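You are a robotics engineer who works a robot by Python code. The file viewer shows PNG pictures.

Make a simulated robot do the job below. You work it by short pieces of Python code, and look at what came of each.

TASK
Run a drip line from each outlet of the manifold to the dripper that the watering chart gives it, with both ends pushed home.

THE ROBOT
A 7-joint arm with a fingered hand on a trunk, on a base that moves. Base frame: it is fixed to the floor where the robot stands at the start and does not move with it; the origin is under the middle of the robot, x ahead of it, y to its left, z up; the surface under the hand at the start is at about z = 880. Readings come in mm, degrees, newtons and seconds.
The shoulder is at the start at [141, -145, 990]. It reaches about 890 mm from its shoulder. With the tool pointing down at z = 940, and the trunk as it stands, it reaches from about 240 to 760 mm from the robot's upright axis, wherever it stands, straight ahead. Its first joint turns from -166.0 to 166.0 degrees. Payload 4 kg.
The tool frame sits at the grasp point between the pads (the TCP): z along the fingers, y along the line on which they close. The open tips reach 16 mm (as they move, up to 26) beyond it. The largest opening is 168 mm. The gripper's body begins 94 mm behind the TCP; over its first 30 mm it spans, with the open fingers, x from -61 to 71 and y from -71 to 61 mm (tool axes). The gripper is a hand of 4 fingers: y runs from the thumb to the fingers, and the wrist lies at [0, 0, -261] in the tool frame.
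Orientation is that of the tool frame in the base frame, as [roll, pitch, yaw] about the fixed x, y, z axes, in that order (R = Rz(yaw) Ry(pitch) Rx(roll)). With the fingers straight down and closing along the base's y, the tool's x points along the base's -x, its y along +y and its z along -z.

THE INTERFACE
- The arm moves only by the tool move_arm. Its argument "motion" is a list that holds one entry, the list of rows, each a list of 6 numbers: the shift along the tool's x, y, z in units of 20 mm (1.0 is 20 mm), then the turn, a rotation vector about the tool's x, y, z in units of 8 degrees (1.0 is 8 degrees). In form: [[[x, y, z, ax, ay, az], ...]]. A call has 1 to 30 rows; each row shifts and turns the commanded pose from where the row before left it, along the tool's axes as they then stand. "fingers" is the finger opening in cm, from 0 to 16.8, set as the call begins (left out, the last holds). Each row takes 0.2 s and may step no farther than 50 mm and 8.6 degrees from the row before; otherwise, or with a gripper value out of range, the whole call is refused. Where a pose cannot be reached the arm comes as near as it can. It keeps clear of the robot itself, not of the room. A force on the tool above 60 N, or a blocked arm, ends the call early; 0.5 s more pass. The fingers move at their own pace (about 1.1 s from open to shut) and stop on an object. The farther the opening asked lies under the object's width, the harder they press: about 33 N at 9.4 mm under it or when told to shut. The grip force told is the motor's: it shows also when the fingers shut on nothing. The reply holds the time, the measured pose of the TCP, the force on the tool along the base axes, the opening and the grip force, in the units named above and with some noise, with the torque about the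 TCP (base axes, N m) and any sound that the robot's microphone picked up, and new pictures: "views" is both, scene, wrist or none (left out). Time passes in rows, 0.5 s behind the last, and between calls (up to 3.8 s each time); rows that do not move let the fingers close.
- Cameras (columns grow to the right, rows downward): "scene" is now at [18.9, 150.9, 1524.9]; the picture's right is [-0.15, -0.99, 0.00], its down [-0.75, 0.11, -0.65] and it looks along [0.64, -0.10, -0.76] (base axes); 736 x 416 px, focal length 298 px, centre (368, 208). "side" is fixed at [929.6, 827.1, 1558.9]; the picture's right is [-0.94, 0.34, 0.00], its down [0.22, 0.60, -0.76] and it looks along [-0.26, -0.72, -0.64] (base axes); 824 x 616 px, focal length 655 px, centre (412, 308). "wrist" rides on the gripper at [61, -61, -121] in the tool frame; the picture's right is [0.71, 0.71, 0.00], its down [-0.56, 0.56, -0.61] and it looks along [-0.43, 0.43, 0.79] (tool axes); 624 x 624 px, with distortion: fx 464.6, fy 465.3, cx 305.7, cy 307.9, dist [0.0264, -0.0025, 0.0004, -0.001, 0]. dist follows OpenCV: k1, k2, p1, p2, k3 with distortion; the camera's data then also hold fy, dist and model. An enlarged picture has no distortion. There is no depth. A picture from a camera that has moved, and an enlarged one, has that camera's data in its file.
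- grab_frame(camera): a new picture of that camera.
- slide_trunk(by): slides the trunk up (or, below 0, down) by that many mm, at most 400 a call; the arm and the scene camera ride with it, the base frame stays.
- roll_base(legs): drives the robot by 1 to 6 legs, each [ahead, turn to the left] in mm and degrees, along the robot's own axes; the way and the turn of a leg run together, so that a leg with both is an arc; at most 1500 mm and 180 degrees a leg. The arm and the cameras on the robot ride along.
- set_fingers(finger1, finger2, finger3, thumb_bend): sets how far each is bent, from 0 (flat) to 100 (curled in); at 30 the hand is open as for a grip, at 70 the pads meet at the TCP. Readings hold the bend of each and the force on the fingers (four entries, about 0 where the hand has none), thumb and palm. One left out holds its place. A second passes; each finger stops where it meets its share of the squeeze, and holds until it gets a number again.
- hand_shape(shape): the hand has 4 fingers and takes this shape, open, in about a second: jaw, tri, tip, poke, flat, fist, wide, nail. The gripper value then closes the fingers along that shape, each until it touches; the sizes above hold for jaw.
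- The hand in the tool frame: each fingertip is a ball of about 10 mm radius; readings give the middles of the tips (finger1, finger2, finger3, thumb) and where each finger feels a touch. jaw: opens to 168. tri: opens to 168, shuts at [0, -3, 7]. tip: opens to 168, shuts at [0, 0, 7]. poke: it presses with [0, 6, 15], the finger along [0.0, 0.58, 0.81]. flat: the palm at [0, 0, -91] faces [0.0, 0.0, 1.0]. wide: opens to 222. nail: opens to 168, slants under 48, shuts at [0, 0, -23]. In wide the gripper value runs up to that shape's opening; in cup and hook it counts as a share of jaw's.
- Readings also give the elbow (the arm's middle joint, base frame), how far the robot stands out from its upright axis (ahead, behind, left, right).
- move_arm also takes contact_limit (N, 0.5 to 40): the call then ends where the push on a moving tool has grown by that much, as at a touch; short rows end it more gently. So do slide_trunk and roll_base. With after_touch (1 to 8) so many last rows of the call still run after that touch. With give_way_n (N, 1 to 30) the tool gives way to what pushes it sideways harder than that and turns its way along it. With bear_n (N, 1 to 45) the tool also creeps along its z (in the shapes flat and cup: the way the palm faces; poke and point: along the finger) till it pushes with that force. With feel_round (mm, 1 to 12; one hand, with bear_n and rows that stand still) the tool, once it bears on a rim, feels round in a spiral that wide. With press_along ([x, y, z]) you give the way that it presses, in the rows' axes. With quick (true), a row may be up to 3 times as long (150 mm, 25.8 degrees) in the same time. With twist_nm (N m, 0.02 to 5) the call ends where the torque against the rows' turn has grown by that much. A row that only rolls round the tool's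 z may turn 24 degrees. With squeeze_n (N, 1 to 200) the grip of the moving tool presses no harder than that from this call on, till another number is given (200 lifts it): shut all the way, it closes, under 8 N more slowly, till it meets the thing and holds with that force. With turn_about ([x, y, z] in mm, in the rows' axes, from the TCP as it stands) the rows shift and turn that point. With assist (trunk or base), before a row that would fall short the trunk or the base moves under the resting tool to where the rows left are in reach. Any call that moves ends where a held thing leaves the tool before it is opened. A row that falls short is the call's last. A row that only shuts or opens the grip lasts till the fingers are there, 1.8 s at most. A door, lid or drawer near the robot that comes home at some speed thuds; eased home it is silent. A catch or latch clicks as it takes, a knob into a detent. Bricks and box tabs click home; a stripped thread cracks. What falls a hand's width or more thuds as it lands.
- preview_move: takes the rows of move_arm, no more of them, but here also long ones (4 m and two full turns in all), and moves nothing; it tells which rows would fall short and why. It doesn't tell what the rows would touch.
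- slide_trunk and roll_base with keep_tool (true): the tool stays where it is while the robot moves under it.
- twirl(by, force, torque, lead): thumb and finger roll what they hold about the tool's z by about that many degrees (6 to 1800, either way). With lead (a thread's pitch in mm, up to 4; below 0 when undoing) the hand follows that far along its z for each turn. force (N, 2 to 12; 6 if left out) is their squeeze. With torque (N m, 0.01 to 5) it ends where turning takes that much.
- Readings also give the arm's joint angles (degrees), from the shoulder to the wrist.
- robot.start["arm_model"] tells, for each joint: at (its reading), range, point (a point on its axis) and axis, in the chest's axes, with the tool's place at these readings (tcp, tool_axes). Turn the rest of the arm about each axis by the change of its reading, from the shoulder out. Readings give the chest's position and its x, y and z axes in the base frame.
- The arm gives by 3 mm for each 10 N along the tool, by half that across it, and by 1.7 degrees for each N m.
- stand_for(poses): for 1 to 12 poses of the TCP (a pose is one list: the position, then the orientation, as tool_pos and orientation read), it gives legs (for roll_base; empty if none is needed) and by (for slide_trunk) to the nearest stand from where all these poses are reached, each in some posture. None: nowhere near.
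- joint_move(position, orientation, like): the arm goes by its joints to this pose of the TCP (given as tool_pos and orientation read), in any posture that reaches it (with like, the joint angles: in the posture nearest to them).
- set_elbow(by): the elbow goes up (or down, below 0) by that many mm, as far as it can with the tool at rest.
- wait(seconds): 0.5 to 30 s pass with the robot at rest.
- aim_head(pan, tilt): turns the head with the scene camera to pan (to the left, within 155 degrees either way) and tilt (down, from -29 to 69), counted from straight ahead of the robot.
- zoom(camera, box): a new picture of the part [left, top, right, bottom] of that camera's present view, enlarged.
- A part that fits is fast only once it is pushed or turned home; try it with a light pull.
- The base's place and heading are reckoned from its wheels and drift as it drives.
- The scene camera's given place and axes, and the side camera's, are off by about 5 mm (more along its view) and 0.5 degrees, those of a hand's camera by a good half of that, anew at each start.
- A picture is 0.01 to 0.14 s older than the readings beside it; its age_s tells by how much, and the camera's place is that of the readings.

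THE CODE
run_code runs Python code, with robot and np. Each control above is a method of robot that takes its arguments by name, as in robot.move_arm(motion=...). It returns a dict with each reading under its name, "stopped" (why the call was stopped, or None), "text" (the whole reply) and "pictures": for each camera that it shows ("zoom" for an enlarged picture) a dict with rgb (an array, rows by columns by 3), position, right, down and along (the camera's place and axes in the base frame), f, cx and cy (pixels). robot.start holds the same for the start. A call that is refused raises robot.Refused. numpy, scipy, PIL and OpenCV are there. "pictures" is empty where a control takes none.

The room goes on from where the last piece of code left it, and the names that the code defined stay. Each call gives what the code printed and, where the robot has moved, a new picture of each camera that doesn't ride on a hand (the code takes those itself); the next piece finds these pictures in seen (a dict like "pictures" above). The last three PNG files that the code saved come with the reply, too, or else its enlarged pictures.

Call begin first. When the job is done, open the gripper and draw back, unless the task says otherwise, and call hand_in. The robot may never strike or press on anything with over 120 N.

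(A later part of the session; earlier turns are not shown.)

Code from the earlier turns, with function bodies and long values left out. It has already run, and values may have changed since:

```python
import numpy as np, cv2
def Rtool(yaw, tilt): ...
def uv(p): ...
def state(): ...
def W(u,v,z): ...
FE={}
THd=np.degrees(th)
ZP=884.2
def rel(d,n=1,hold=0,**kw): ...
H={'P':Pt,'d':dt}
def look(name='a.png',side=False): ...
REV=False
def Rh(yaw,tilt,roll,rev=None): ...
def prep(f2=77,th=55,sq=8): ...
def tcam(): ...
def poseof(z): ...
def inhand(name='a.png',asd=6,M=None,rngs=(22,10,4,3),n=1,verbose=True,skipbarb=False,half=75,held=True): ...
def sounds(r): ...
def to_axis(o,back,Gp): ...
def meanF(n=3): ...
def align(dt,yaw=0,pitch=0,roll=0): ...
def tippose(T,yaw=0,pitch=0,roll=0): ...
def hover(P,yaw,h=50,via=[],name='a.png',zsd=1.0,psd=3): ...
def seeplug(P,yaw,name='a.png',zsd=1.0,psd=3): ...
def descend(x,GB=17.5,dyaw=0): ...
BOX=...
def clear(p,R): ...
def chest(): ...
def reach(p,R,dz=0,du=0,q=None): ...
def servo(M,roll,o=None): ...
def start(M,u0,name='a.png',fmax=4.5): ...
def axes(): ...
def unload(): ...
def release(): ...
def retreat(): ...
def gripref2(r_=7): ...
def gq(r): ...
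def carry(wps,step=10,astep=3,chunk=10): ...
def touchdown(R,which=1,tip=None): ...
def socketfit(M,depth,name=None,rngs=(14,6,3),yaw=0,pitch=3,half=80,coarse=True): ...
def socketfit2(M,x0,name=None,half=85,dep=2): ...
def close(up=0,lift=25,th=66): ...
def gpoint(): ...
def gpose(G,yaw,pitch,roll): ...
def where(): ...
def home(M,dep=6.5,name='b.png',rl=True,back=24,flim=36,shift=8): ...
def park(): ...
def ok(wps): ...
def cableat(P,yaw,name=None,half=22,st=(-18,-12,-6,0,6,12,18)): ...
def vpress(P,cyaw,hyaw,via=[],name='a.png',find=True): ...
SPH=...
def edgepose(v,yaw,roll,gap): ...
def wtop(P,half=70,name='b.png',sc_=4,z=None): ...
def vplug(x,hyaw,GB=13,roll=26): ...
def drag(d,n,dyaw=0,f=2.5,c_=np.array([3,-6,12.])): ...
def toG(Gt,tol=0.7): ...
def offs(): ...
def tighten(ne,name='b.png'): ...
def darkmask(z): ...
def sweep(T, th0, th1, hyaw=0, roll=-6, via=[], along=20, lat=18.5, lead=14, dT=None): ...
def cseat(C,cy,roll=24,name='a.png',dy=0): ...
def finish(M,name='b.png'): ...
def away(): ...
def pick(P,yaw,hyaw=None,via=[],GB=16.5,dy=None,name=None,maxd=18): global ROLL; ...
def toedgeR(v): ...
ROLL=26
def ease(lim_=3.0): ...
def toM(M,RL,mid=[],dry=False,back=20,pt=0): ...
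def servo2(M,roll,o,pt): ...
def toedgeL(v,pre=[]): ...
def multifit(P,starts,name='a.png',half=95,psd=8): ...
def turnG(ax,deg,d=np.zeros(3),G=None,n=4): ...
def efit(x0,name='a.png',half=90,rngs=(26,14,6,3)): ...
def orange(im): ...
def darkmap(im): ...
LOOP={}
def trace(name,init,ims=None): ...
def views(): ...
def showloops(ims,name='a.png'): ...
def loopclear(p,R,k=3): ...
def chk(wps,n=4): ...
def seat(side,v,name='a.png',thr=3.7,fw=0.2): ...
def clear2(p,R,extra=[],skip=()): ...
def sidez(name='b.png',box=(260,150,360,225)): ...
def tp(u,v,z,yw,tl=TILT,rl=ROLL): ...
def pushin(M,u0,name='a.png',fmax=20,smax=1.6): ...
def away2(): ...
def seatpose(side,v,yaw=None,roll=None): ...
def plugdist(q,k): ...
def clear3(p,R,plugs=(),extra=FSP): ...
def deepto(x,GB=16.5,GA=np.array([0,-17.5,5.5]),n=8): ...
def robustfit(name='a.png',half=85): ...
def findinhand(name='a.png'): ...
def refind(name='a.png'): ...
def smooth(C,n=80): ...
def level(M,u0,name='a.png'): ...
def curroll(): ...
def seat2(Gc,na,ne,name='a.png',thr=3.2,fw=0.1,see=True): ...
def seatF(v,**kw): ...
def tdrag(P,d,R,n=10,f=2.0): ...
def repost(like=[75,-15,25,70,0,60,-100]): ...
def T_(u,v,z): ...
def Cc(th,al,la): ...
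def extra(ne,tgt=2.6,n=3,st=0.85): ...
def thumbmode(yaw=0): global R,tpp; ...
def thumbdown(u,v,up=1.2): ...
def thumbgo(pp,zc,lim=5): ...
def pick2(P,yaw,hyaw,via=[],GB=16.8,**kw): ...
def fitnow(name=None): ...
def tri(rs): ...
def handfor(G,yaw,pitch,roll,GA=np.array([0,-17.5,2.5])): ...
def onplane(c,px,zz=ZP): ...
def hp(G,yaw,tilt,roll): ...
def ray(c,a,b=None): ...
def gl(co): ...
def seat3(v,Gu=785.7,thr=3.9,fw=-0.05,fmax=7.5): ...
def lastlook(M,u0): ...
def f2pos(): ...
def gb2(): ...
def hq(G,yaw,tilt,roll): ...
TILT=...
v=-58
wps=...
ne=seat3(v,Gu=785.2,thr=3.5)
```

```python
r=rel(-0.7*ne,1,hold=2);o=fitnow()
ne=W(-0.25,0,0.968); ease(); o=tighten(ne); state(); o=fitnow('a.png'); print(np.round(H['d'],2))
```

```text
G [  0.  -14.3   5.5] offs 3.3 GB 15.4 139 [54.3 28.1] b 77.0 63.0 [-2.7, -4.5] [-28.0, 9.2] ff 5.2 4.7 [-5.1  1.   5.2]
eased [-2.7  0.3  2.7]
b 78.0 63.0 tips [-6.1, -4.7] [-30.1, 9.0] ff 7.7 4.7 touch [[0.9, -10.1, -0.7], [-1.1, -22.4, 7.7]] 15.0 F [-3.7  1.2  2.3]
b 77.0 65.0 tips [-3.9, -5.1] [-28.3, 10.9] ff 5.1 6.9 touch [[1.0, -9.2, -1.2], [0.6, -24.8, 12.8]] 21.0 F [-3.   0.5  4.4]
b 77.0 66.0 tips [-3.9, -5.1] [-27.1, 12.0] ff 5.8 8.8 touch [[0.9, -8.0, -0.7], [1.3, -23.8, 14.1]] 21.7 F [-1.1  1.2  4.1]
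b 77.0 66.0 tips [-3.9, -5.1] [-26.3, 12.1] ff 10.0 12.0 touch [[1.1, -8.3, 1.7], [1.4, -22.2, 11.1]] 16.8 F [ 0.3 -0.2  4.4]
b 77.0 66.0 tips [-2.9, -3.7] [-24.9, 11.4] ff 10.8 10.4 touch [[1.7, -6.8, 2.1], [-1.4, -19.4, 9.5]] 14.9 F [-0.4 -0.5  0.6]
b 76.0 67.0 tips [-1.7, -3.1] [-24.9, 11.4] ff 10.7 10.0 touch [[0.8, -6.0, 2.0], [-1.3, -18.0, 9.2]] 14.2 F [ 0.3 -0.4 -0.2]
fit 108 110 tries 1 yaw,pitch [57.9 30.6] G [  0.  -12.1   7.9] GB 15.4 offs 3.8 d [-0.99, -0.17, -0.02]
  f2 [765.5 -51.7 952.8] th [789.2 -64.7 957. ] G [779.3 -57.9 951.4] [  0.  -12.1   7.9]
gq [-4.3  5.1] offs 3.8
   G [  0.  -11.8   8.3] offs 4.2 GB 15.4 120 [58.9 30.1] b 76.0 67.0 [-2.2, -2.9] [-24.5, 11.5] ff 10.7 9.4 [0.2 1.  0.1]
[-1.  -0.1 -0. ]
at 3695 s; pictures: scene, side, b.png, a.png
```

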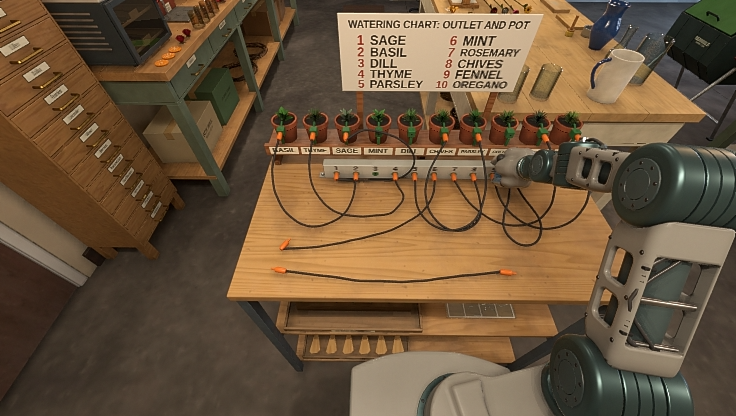

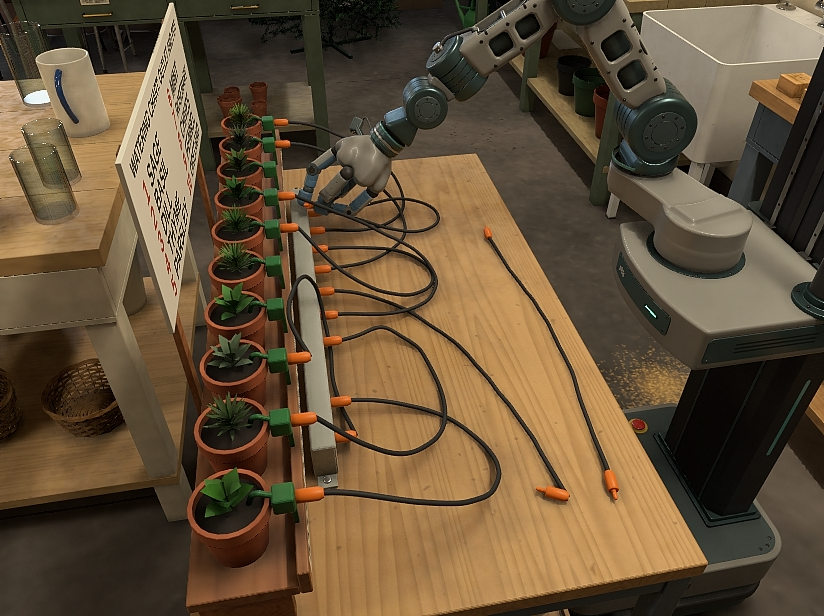

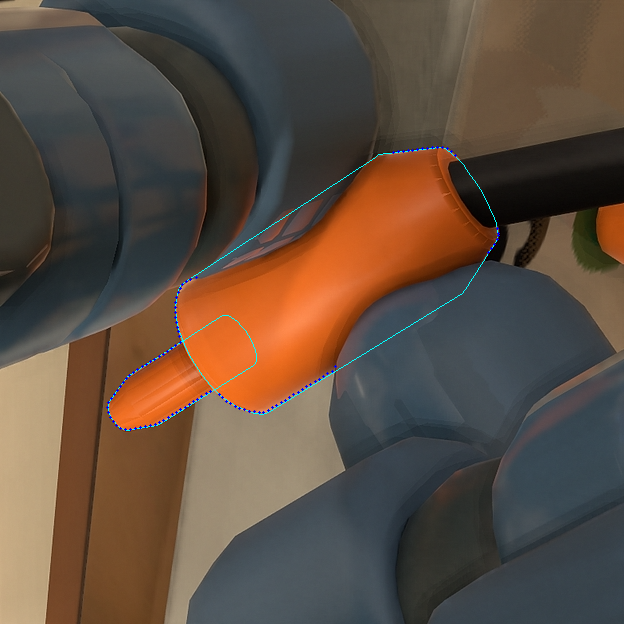

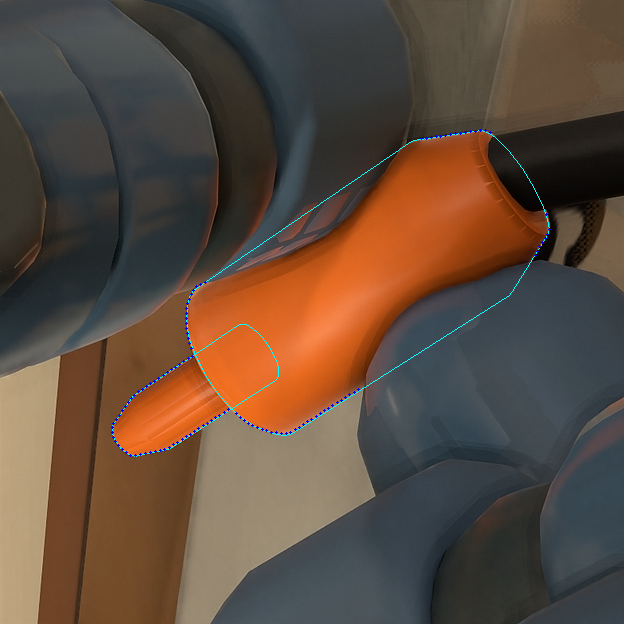

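```python
M=FE['D8'];print(uv(M),np.round(H['d'],3))
print(SPH);print(BOX)
for RL in (0,4,8,12):
  for pt in (0,4,8):
    print(RL,pt,clear(*tippose(M+W(-20,0,0),0,pt,RL)),clear(*tippose(M+W(12,0,0),0,pt,RL)),loopclear(*tippose(M+W(6,0,0),0,pt,RL),1)[0],ok([tippose(M+W(-42,0,4),0,pt,RL),tippose(M+W(22,0,0),0,pt,RL)]))
```

```text
[ 828.   -76.  1017.3] [-1.  -0.1 -0. ]
[((0, 0, -130), 48), ((0, 0, -185), 45), ((0, 0, -261), 72), ((70, -70, -137), 24), ((0, 46, -38), 13), ((0, -58, -45), 13), ((-40, 0, -42), 13), ((-28, 0, -33), 11), ((40, 0, -39), 12), ((-16, 0, -25), 11), ((43, 0, -112), 21), ((-43, 0, -112), 21), ((0, 43, -112), 21), ((0, -43, -112), 21), ((0, 47, -70), 14), ((-44, 0, -70), 14), ((44, 0, -70), 14), ((0, -52, -70), 14)]
{'manifold': ((784, 815), (-215, 485), (870, 937)), 'rail': ((826, 960), (-320, 650), (870, 985)), 'drip': ((828, 860), (-280, 605), (985, 1031)), 'pots': ((852, 945), (-310, 635), (985, 1037)), 'plants': ((865, 935), (-300, 625), (1030, 1095)), 'chart': ((np.float64(925.4033212696481), 1000), (-140, 470), (1050, 1500)), 'table': ((391, 960), (-335, 662), (800, 877.3))}
0 0 (23.0, (-28, 0, -33), 'drip') (-4.9, (-44, 0, -70), 'plants') (46, 'c5', (0, 46, -38)) would fall short: row 7 (row 7: the arm can't take that pose from this posture; short by 29.0 mm and 0.0 degrees; no clear posture reaches the last pose from here; it does with the base 100.0 mm ahead and 0.0 to the left; it does 
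0 4 (24.7, (-28, 0, -33), 'drip') (0.5, (-44, 0, -70), 'plants') (44, 'c5', (0, 46, -38)) would fall short: row 7 (row 7: the arm can't take that pose from this posture; short by 10.0 mm and 0.0 degrees; no clear posture reaches the last pose from here; it does with the base 100.0 mm ahead and 0.0 to the left; it does 
0 8 (26.4, (-28, 0, -33), 'drip') (6.0, (-44, 0, -70), 'plants') (42, 'c5', (0, 46, -38)) OK
4 0 (22.1, (-28, 0, -33), 'drip') (-4.9, (-44, 0, -70), 'plants') (40, 'c5', (0, 46, -38)) would fall short: row 5, 6, 7 (row 5: the arm can't take that pose from this posture; short by 3.0 mm and 2.0 degrees; no clear posture reaches the last pose from here; it does with the base 100.0 mm ahead and 0.0 to the left; it 
4 4 (23.8, (-28, 0, -33), 'drip') (0.4, (-44, 0, -70), 'plants') (38, 'c5', (0, 46, -38)) would fall short: row 6, 7 (row 6: the arm can't take that pose from this posture; short by 5.0 mm and 0.0 degrees; no clear posture reaches the last pose from here; it does with the base 100.0 mm ahead and 0.0 to the left; it doe
4 8 (25.4, (-28, 0, -33), 'drip') (5.8, (-44, 0, -70), 'plants') (37, 'c5', (0, 46, -38)) OK
8 0 (20.9, (-40, 0, -42), 'drip') (-4.9, (-44, 0, -70), 'plants') (35, 'c5', (0, 46, -38)) would fall short: row 5, 6, 7 (row 5: the arm can't take that pose from this posture; short by 3.0 mm and 2.0 degrees; no clear posture reaches the last pose from here; it does with the base 100.0 mm ahead and 0.0 to the left; it 
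8 4 (22.6, (-40, 0, -42), 'drip') (0.3, (-44, 0, -70), 'plants') (33, 'c5', (0, 46, -38)) would fall short: row 6, 7 (row 6: the arm can't take that pose from this posture; short by 11.0 mm and 0.0 degrees; no clear posture reaches the last pose from here; it does with the base 100.0 mm ahead and 0.0 to the left; it do
8 8 (24.2, (-40, 0, -42), 'drip') (4.7, (-16, 0, -25), 'drip') (31, 'c5', (0, 46, -38)) OK
12 0 (19.2, (-40, 0, -42), 'drip') (-4.9, (-44, 0, -70), 'plants') (30, 'c5', (0, 46, -38)) would fall short: row 5, 6, 7 (row 5: the arm can't take that pose from this posture; short by 3.0 mm and 2.0 degrees; no clear posture reaches the last pose from here; it does with the base 100.0 mm ahead and 0.0 to the left; it 
12 4 (20.8, (-40, 0, -42), 'drip') (0.1, (-44, 0, -70), 'plants') (28, 'c5', (0, 46, -38)) would fall short: row 6, 7 (row 6: the arm can't take that pose from this posture; short by 12.0 mm and 0.0 degrees; no clear posture reaches the last pose from here; it does with the base 100.0 mm ahead and 0.0 to the left; it do
12 8 (22.5, (-40, 0, -42), 'drip') (3.4, (-16, 0, -25), 'drip') (26, 'c5', (0, 46, -38)) would fall short: row 6 (row 6: the arm can't take that pose from this posture; short by 9.0 mm and 0.0 degrees; another posture of the arm reaches the last pose; with assist the robot looks for a place from which the rows are in 
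at 3699 s; pictures: scene, side
```

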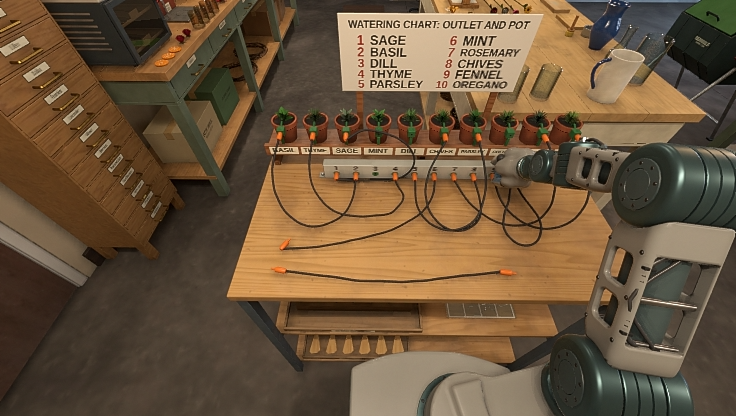

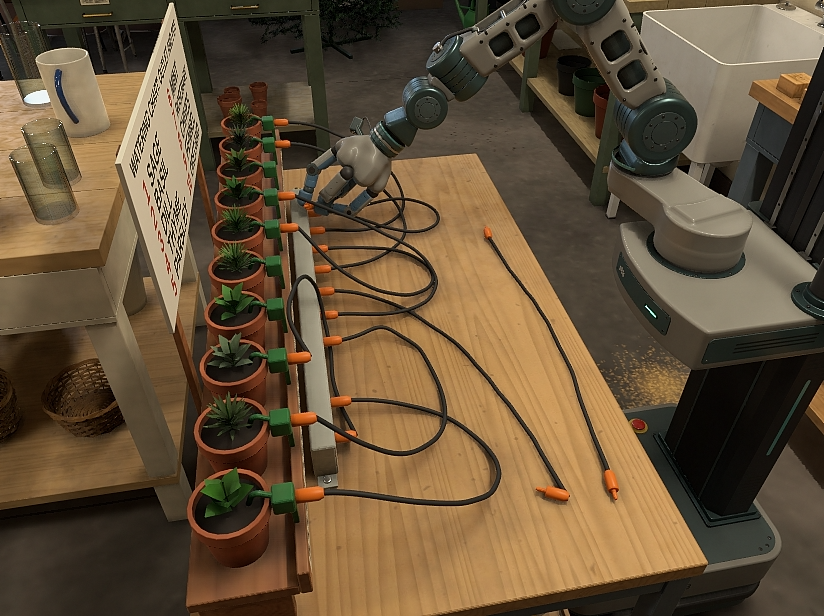

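```python
wps=[gpose(W(755,-58,975),55,28,36),gpose(W(742,-62,995),40,22,28),gpose(W(745,-72,1015),18,15,14),tippose(M+W(-42,0,4),0,10,3)]
print(curroll()); chk(wps)
```

```text
38.80286787466723
    ((43.8, (-16, 0, -25), 'manifold'), (15, 'c5', (0, 46, -38)))
    ((73.2, (0, -58, -45), 'drip'), (29, 'c5', (0, 46, -38)))
    ((63.3, (-40, 0, -42), 'drip'), (48, 'c5', (0, 20, -20)))
    ((43.0, (-40, 0, -42), 'drip'), (58, 'c5', (0, 46, -38)))
OK
at 3703 s; pictures: scene, side
```

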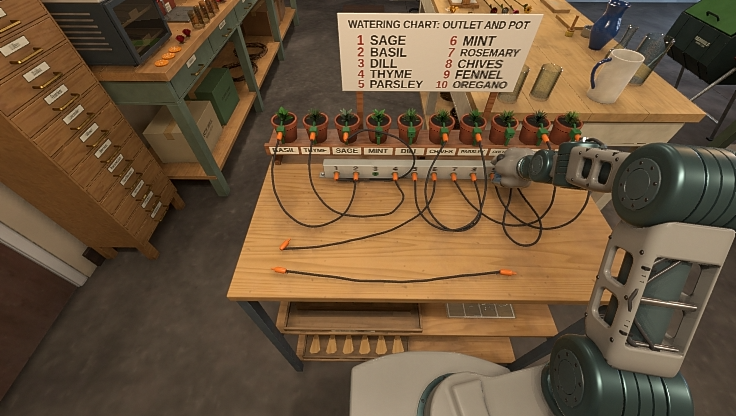

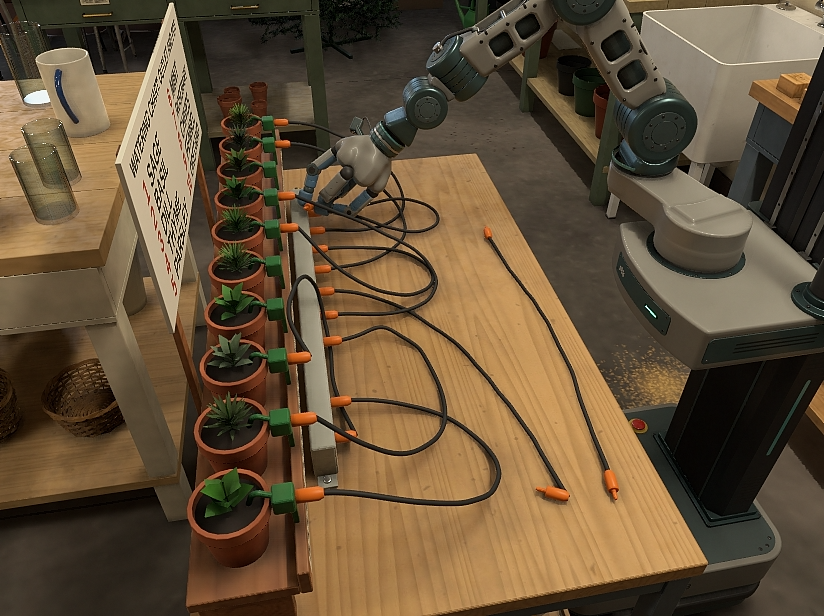

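```python
carry(wps[:3]); state(); o=fitnow('a.png'); print(np.round(H['d'],2))
```

```text
c [ 761.9  -49.5 1009. ] ff 9.8 8.5 14.6 [-2.5  6.6] F [-0.1 -0.6  0.2]
  c [ 769.   -65.7 1021.3] ff 9.6 8.5 14.5 [-2.5  6.6] F [-0.4 -0.3  0.1]
fit 90 93 tries 1 yaw,pitch [23.5  9.2] G [  0.  -10.   10.5] GB 15.6 offs 6.6 d [-1.0, -0.04, 0.05]
   G [  0.  -10.   10.5] offs 6.6 GB 15.6 90 [23.5  9.2] b 76.0 67.0 [-1.6, -2.7] [-23.0, 11.0] ff 9.7 8.5 [ 0.3  0.1 -0.3]
[-1.  -0.   0.1]
at 3709 s; pictures: scene, side, a.png
```

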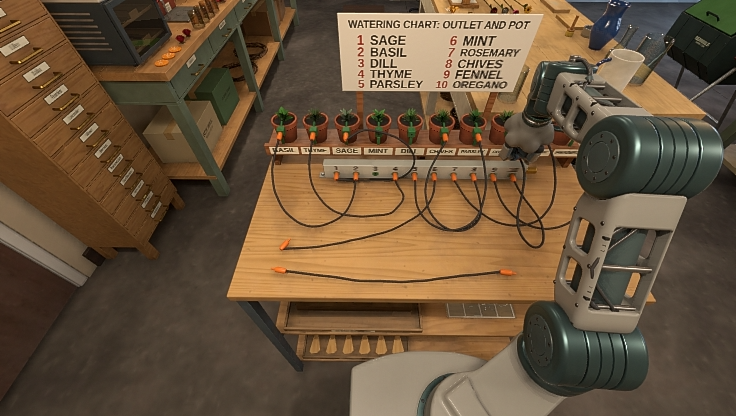

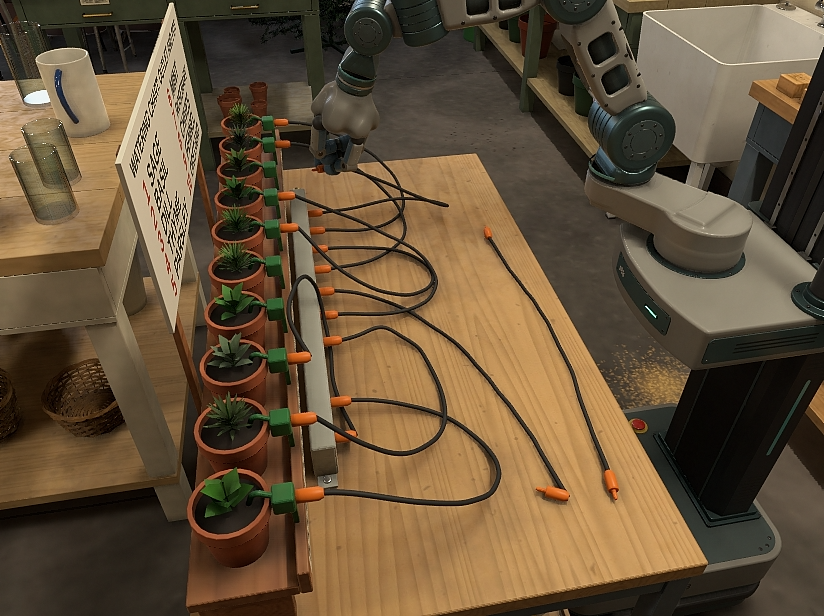

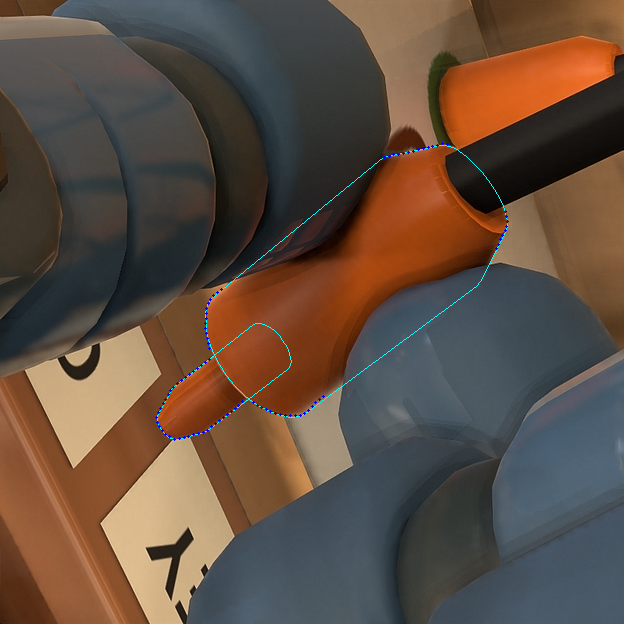

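```python
RL=4;pt=6
o=toM(M,RL,[],pt=pt);print('offs',offs(),np.round(H['d'],2))
if offs()<9.5:
    o,u0=servo2(M,RL,o,pt); u0=lastlook(M,u0); print('offs',offs()); o,dep=level(M,u0,name='a.png'); print('offs',offs(),dep)
```

```text
[(45.6, (-40, 0, -42), 'drip'), (29.0, (-28, 0, -33), 'drip'), (8.0, (-44, 0, -70), 'plants')] OK
  c [ 793.5  -74.7 1020.6] ff 9.6 8.4 13.7 [-3.7  6.6] F [ 0.2 -0.4  0.5]
  c [ 810.   -75.1 1018. ] ff 9.8 8.6 13.7 [-3.   6.5] F [ 0.2 -0.3  0.2]
inhand tip [-27.5 -10.8  11.4] yaw,pitch [0.5 6.5] GB 16.5 G-c [0.1 1.4 4.1] n 90 86
 hole-M [-0.  -0.6 -0.7] 0.87 tip-hole [-19.2   1.1   2.8]
offs 6.4 [-1. -0.  0.]
  tip-hole [-9.   0.3 -0.8] 0.87 100 [0.5 6.9]
  tip-hole [-5.4 -0.3  0.5] 0.88 105 [0.5 7. ]
  last [-0.7  1.2 -1.5] 0.68 102 [0.7 7.1]
offs 6.7
b 76.0 67.0 tips [-0.9, -2.4] [-23.0, 11.0] ff 9.9 7.8 touch [[0.3, -5.2, 4.8], [-0.2, -15.9, 8.9]] 11.5 F [-1.5  1.8 -0.8]
  depth [ 2.4  0.2 -0.7] [1.2 5.8] 53 [-1.6  1.3 -0.2]
  depth [ 2.7 -0.9 -0.9] [1.8 5.2] 55 [-3.7  0.5 -0.3]
  depth [ 3.7 -0.7 -0.6] [0.4 3.3] 55 [-4.1 -0.8 -1.3]
  depth [ 4.1  0.7 -0.6] [-0.6  1.1] 53 [-3.6  0.6 -2.3]
offs 7.9 4.072564076101425
at 3727 s; pictures: scene, side, b.png, a.png
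```

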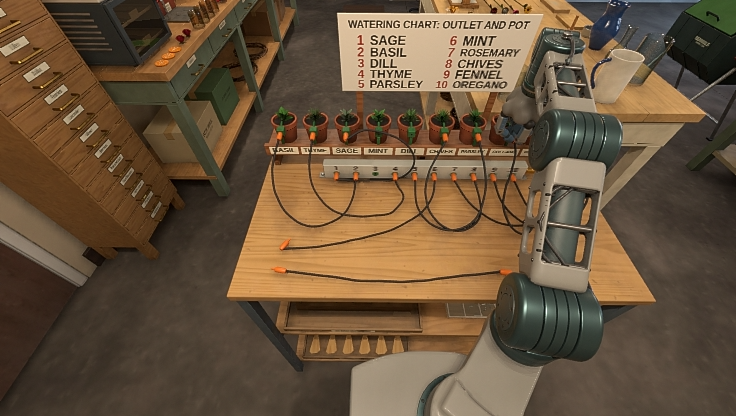

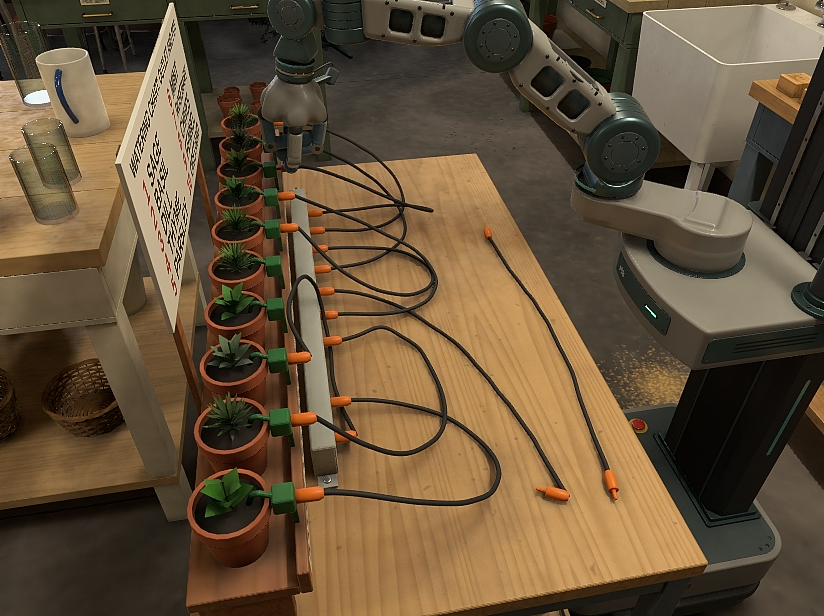

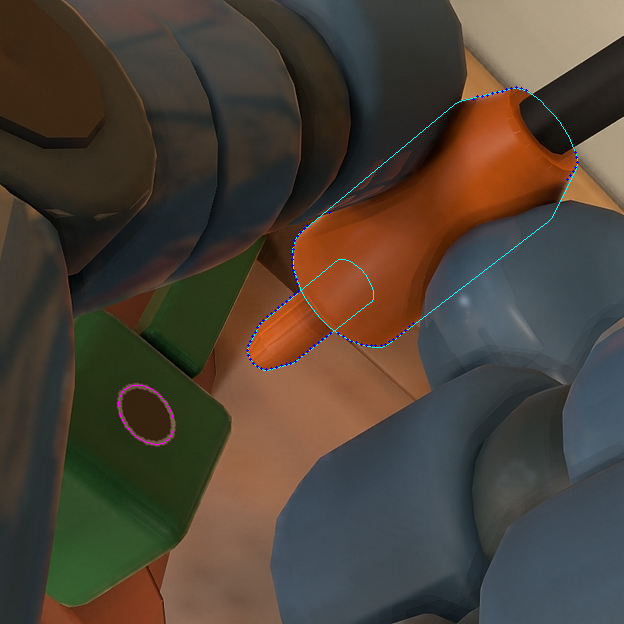

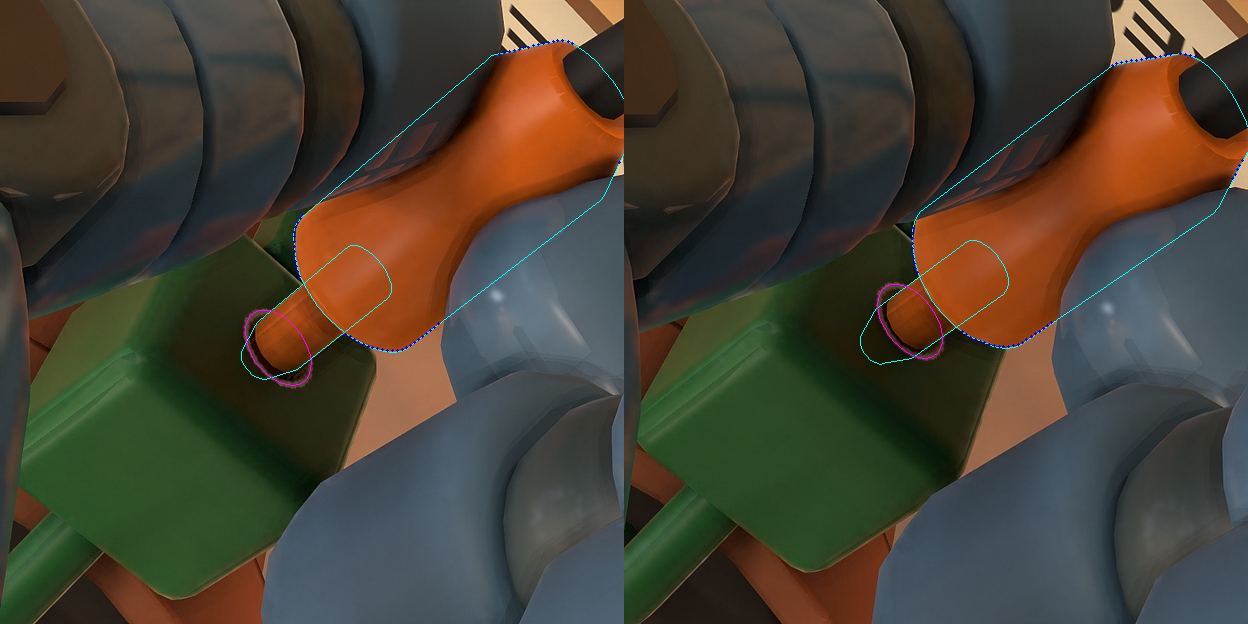

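```python
rel(W(0,0,-1.0),1,hold=1)
o,dep,snap=pushin(M,2.0); print(dep,snap,offs())
```

```text
b 76.0 67.0 tips [-0.9, -2.4] [-23.0, 11.0] ff 9.2 8.7 touch [[1.3, -5.0, 6.0], [0.2, -15.7, 8.8]] 11.1 F [-2.8 -1.3 -0.5]
  depth [ 6.8 -0.4 -1.5] [-0.6  1.4]
  depth [ 6.1  0.2 -0.6] slip [-0.3  0.3 -0. ] [0.5 1. ] F [-4.9  0.1 -0.6] ff [0.0, 9.4] [-3.9  7.5] [] 49
  depth [ 5.6  0.4 -0.5] slip [-0.7  0.3  0.3] [0.7 1.3] F [-6.5 -0.2 -0.8] ff [0.1, 9.4] [-4.4  7.2] [] 50
  depth [ 5.5  0.5 -0.3] slip [-1.8  0.2  0.5] [0.8 1.4] F [-7.9 -0.3 -0.2] ff [0.1, 9.9] [-4.5  7.8] [] 49
  depth [ 7.4 -0.1 -0.5] slip [-2.8  0.3  0.2] [0.8 0.9] F [-7.7 -0.2 -0.1] ff [0.1, 9.7] [-3.6  7.5] [] 48
7.369344497737737 False 7.2
at 3737 s; pictures: scene, side, a.png
```

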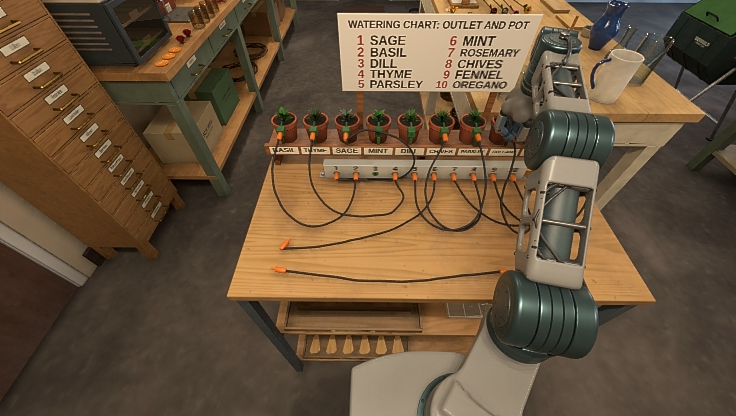

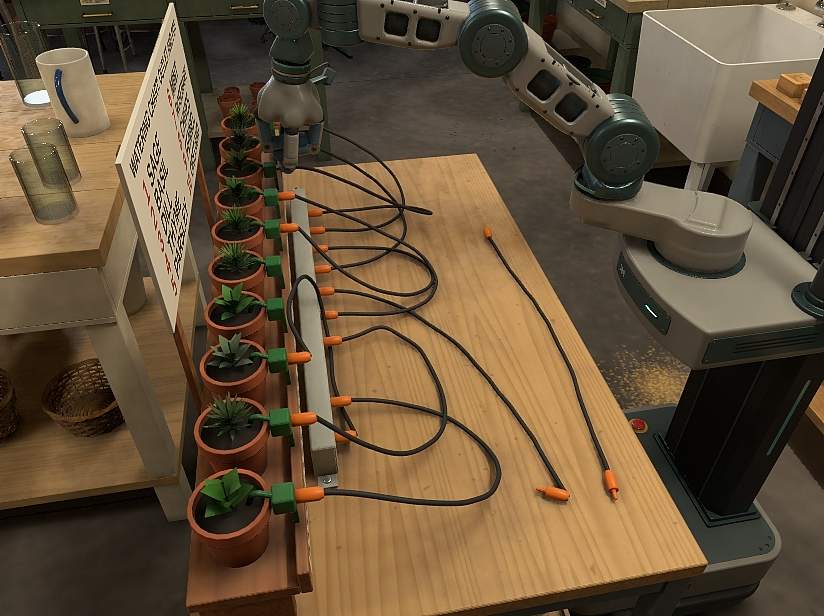

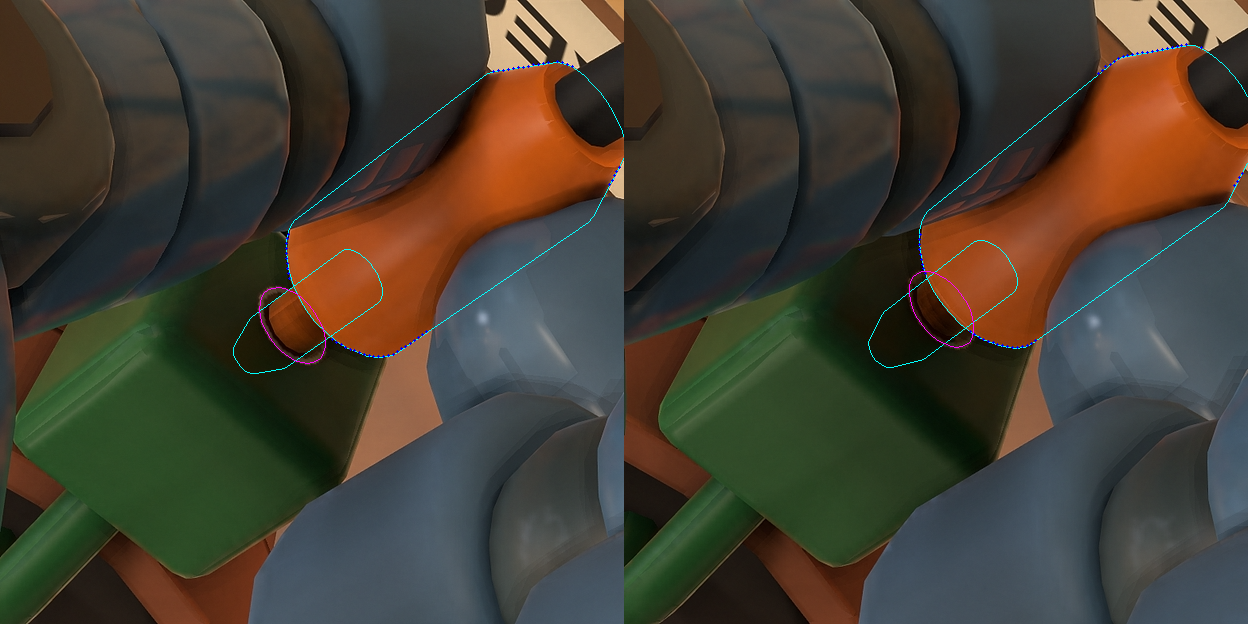

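```python
snap=home(M,6.9,shift=10)
```

```text
socket: face-M [-4.4 -0.6  0.3] yaw,pitch [-0.4  1.7] n 113 113
  to taper [-1.2  0.6 -9.1]
b 76.0 68.0 tips [-2.9, -3.1] [-21.4, 12.1] ff 10.1 10.5 touch [[-2.7, -7.0, 2.4], [-2.9, -16.5, 7.1]] 10.6 F [-1.9 -1.8  2.7]
   [ 1.3 -2.3 -0.1] F [-7.4 -1.3  0.5] [0.1, 11.1] 12.6 []
   [ 1.9 -2.6  0. ] F [-14.1  -0.4   0.1] [0.0, 13.9] 12.9 []
   [ 1.3 -3.2  0.1] F [-17.1  -0.1   0.2] [0.1, 15.2] 13.2 []
   [ 1.8 -3.1  0.3] F [-18.8  -0.1  -0.2] [0.0, 16.0] 12.4 []
   [ 2.2 -3.5  0.2] F [-21.7   0.1   1.2] [0.1, 17.7] 13.2 []
   [ 5.5 -3.9  2.8] F [-17.5  -1.1   0.4] [0.0, 15.2] 13.1 ['heard: snap']
socket: face-M [-0.9  0.1 -0.8] yaw,pitch [-0.8  1.4] n 122 121
SNAP
at 3761 s; pictures: scene, side, b.png
```

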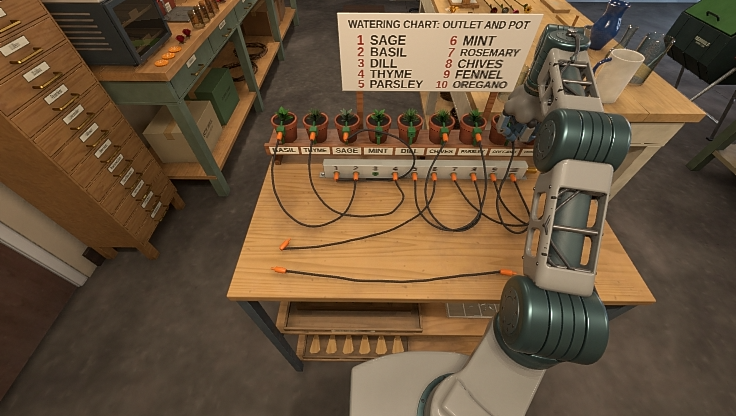

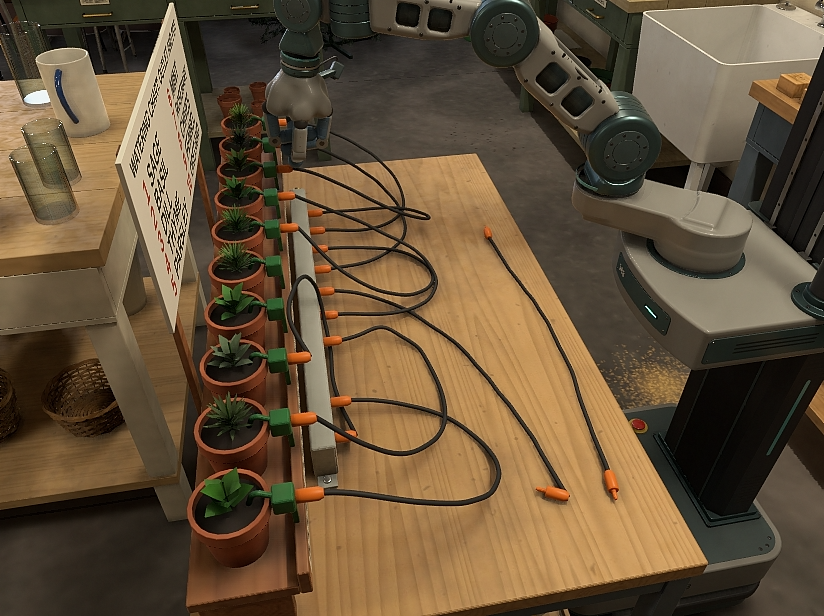

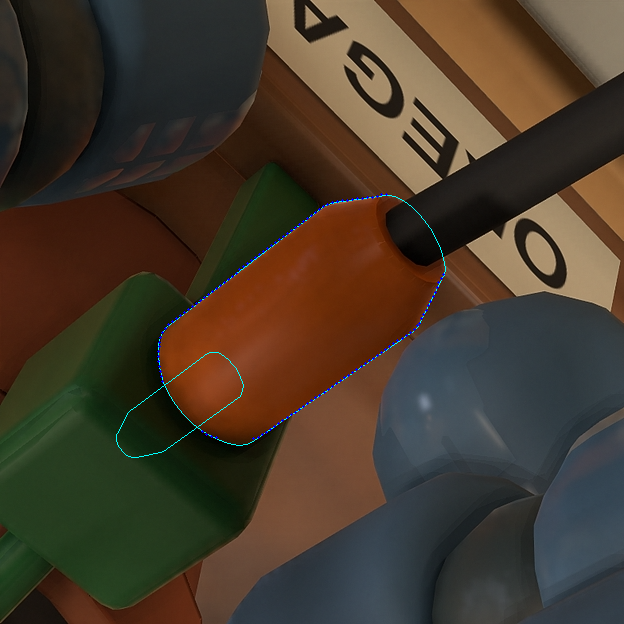

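```python
away2(); park(); look('a.png')
```

```text
at 3767 s; pictures: scene, side, a.png
```

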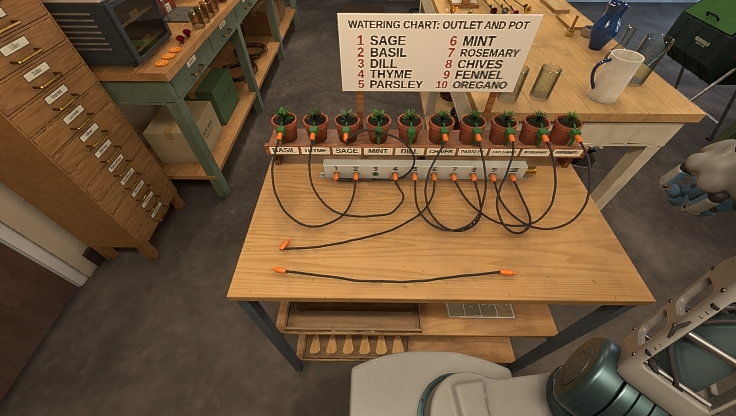

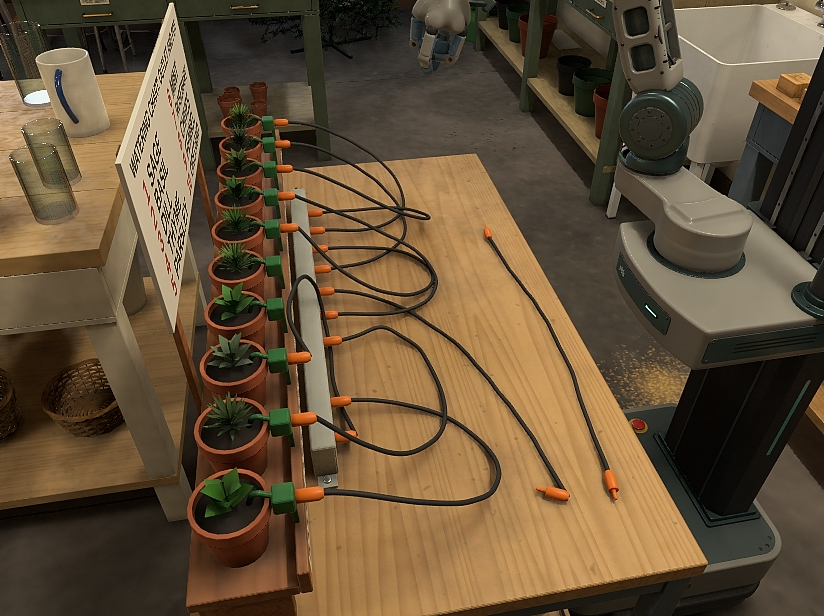

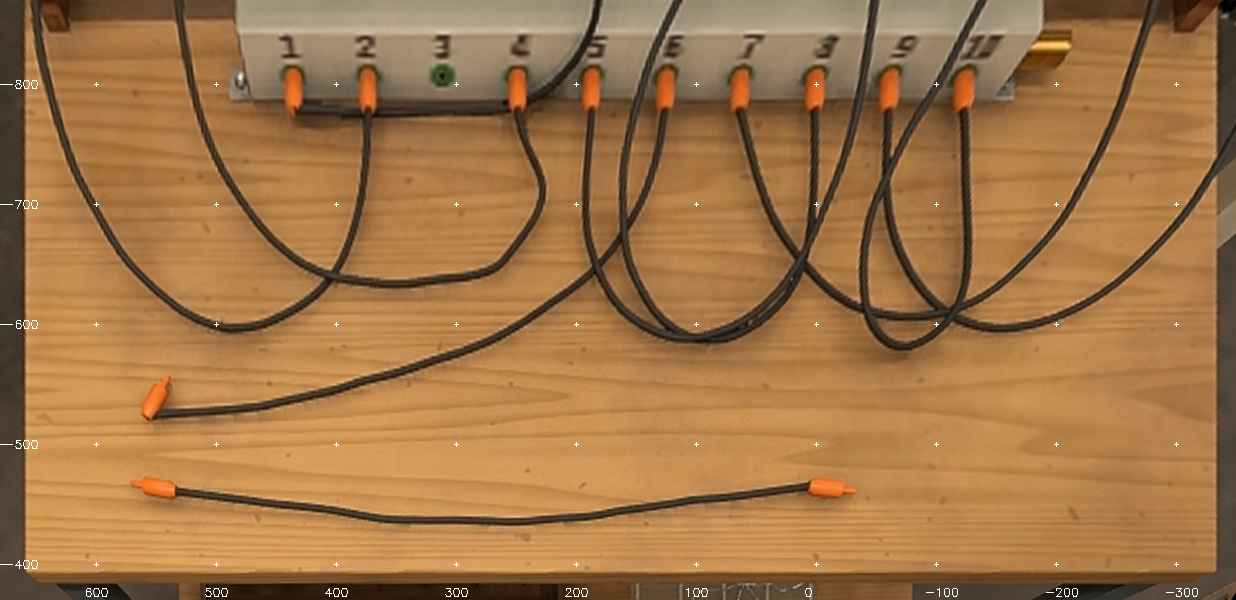

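```python
print(TILT,ROLL,REV)
ims=views()
trace('c10',[(757,-109,902),(700,-112,895),(620,-110,885),(570,-70,900),(600,-40,940),(700,-55,1000),(801,-76,1017)],ims)
for k in LOOP: print(k,[tuple(int(b) for b in uv(a)) for a in LOOP[k][::10]])
sidez('b.png',[250,230,480,470])
```

```text
23 26 False
c10 len 507 [(757, -108, 902), (661, -112, 899), (623, -117, 889), (605, -105, 892), (591, -80, 905), (583, -71, 909), (588, -91, 896), (610, -111, 891), (657, -92, 927), (727, -60, 986)]
c9 [(757, -48, 902), (689, -53, 890), (638, -79, 880), (604, -121, 879), (593, -168, 889), (605, -212, 910), (642, -249, 940), (721, -276, 985)]
c2 [(757, 371, 902), (693, 380, 891), (644, 400, 883), (612, 436, 880), (594, 480, 883), (601, 530, 902), (644, 578, 942), (721, 594, 991)]
c4 [(756, 250, 902), (696, 235, 893), (644, 274, 881), (629, 335, 881), (633, 398, 892), (656, 451, 920), (693, 481, 962), (746, 492, 998)]
c1 [(757, 431, 902), (778, 318, 881), (777, 252, 885), (781, 206, 922), (787, 204, 976), (801, 213, 990), (815, 234, 1000), (815, 321, 1035)]
c7 [(757, 71, 902), (697, 48, 890), (649, 21, 888), (617, -19, 882), (601, -70, 885), (607, -121, 906), (643, -160, 941), (715, -175, 984)]
c6 [(757, 131, 902), (693, 144, 888), (641, 183, 880), (606, 240, 880), (578, 300, 880), (555, 362, 880), (538, 427, 879), (527, 492, 879)]
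c8 [(752, 11, 902), (664, 11, 889), (618, 31, 886), (598, 63, 884), (586, 95, 884), (596, 130, 889), (646, 165, 904), (725, 165, 944)]
c5 [(757, 190, 902), (672, 183, 897), (620, 151, 896), (592, 124, 885), (587, 88, 885), (603, 50, 897), (640, 22, 916), (708, 6, 952)]
c10 [(757, -108, 902), (648, -114, 896), (614, -114, 888), (594, -86, 902), (583, -71, 909), (591, -98, 893), (631, -107, 903), (708, -65, 972)]
at 3767 s; pictures: b.png
```

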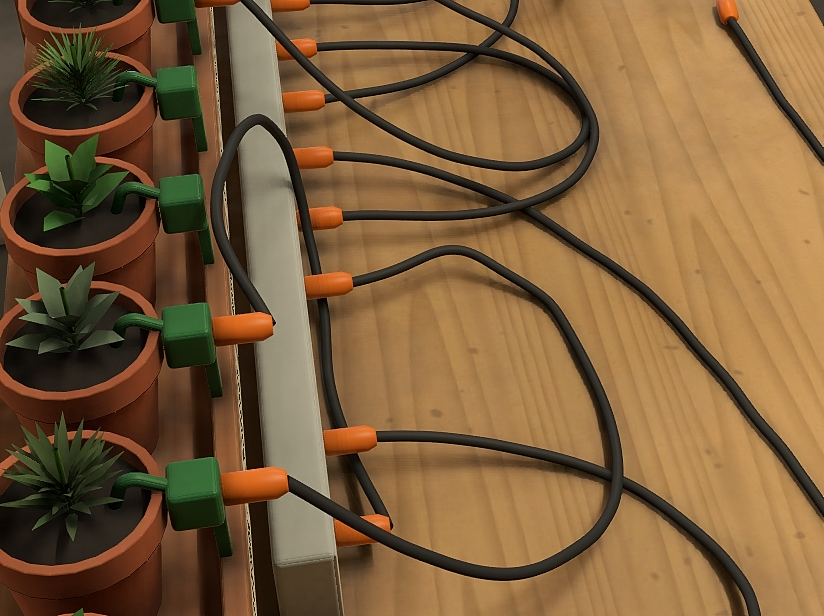

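```python
del LOOP['c10']
LOOP['c10']=np.array([W(*a) for a in [(757,-109,902),(700,-112,895),(620,-110,885),(580,-70,900),(600,-45,930),(650,-45,965),(700,-55,995),(750,-68,1012),(801,-76,1017)]])
prep(78,56,8)
o=pick2(W(467,559,ZP),81,76,via=[(W(600,-100,1100),Rtool(THd,15)),(W(540,250,1060),Rh(45,23,10)),(W(480,500,1000),Rh(72,23,24))],GB=16.6)
```

```text
plug [464.3 558.2 884.3] [79.9  0.5] q 0.87 170 170 j [13.6, -111.2, 25.7, 108.1, 37.8, 28.6, -86.8]
dy -4 (304.1, (0, -58, -45), 'manifold') OK
STOP stopped in row 12: the force on the tool changed by as much as was asked; the commanded po
err [ 0.9 -0.9  6.1] [0.1, 1.2, 0.1, 0.0, 0.0, 0.0]
b 78.0 56.0 tips [-3.5, -5.4] [-38.6, 7.2] ff 1.2 0.0 touch [[3.4, 3.0, -6.6], None] None F [1.  0.1 0.5]
b 77.0 63.0 tips [-3.5, -5.4] [-31.5, 9.9] ff 0.0 3.4 touch [None, [4.7, -33.3, 20.0]] None F [ 0.7 -0.6  3.4]
b 77.0 64.0 tips [-3.5, -5.4] [-27.6, 9.9] ff 2.0 1.9 touch [[-2.6, -5.9, 1.0], [1.0, -20.4, 8.1]] 16.5 F [0.3 1.1 0.4]
gq [-2.4  6.4]
b 76.0 65.0 tips [-1.2, -2.8] [-24.0, 8.4] ff 6.7 6.7 touch [[-1.5, -4.6, 4.0], [0.0, -16.9, 7.7]] 12.9 F [-0.5  0.2  0.6]
b 76.0 65.0 tips [-1.2, -2.8] [-24.0, 8.4] ff 6.5 6.4 touch [[-1.3, -5.7, 3.7], [-0.3, -16.7, 7.6]] 11.7 F [ 0.5  0.3 -0.1]
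fit 79 81 tries 19 yaw,pitch [73.5  3.3] G [  0.  -10.   11.5] GB 14.2 offs 9.0 d [-0.94, 0.11, 0.32]
  f2 [443.6 547.4 912.5] th [468.2 540.9 912.4] G [458.2 547.3 904.2] [  0.  -10.   11.5]
offs 9.0
at 3793 s; pictures: scene, side, a.png
```

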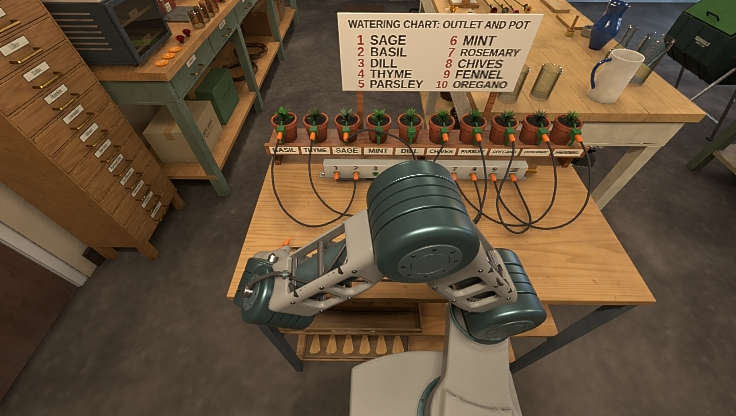

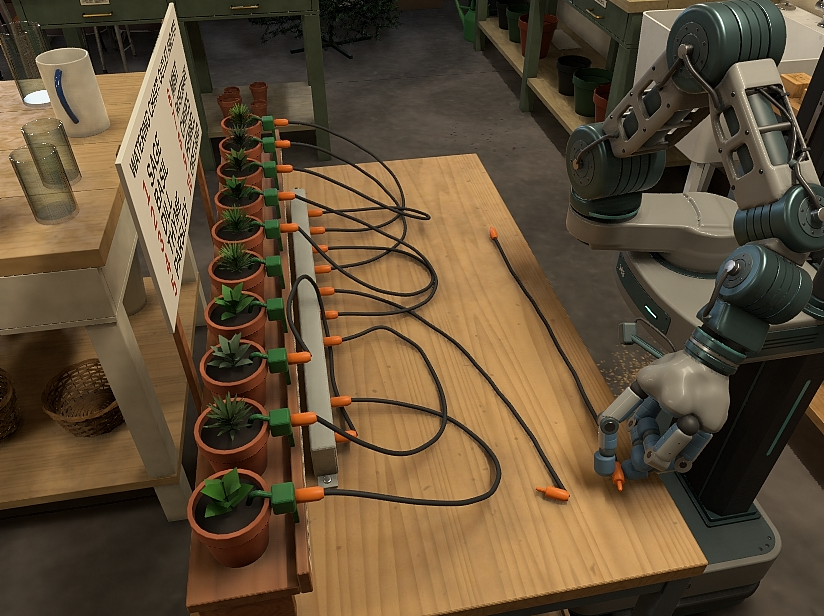

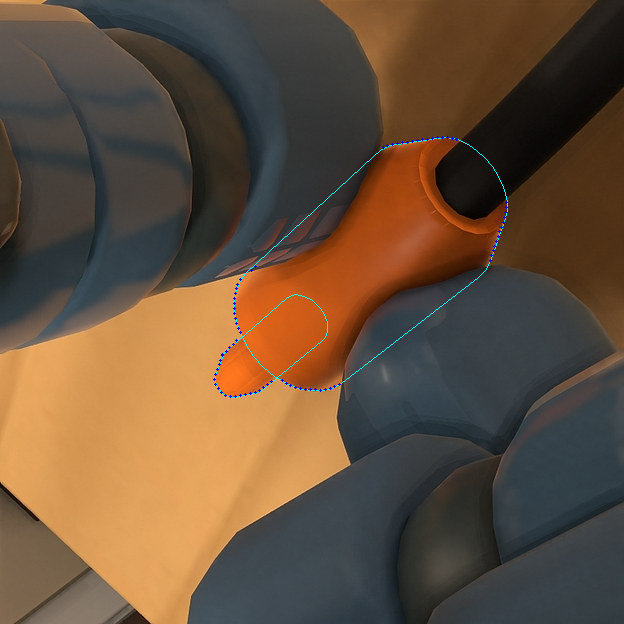

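```python
v=333
wps=[gpose(W(488,480,915),74,8,26),gpose(W(512,420,922),73,9,26),gpose(W(600,385,950),68,12,28),gpose(W(690,348,962),67,14,32),gpose(W(730,v,962),70,14,34),gpose(W(784,v,953),78,12,41)]
if chk(wps):
    carry(wps[:2]); state(); print(offs())
```

```text
((34.1, (0, 46, -38), 'table'), (39, 'c6', (0, -24, 11)))
    ((41.9, (0, 46, -38), 'table'), (38, 'c6', (0, -24, 11)))
    ((53.2, (0, 46, -38), 'table'), (42, 'c6', (0, -24, 11)))
    ((73.5, (0, 46, -38), 'table'), (60, 'c4', (0, -24, 11)))
    ((75.9, (0, 46, -38), 'table'), (66, 'c4', (0, 46, -38)))
    ((38.0, (40, 0, -39), 'manifold'), (27, 'c1', (0, -58, -45)))
OK
  c [502.6 487.3 920.1] ff 6.5 6.4 11.6 [-5.5  6.9] F [0.2 0.  0. ]
  c [519.1 444.  924.6] ff 6.5 6.4 11.9 [-4.8  6.7] F [-0.1  0.1  0.4]
9.0
at 3797 s; pictures: scene, side
```

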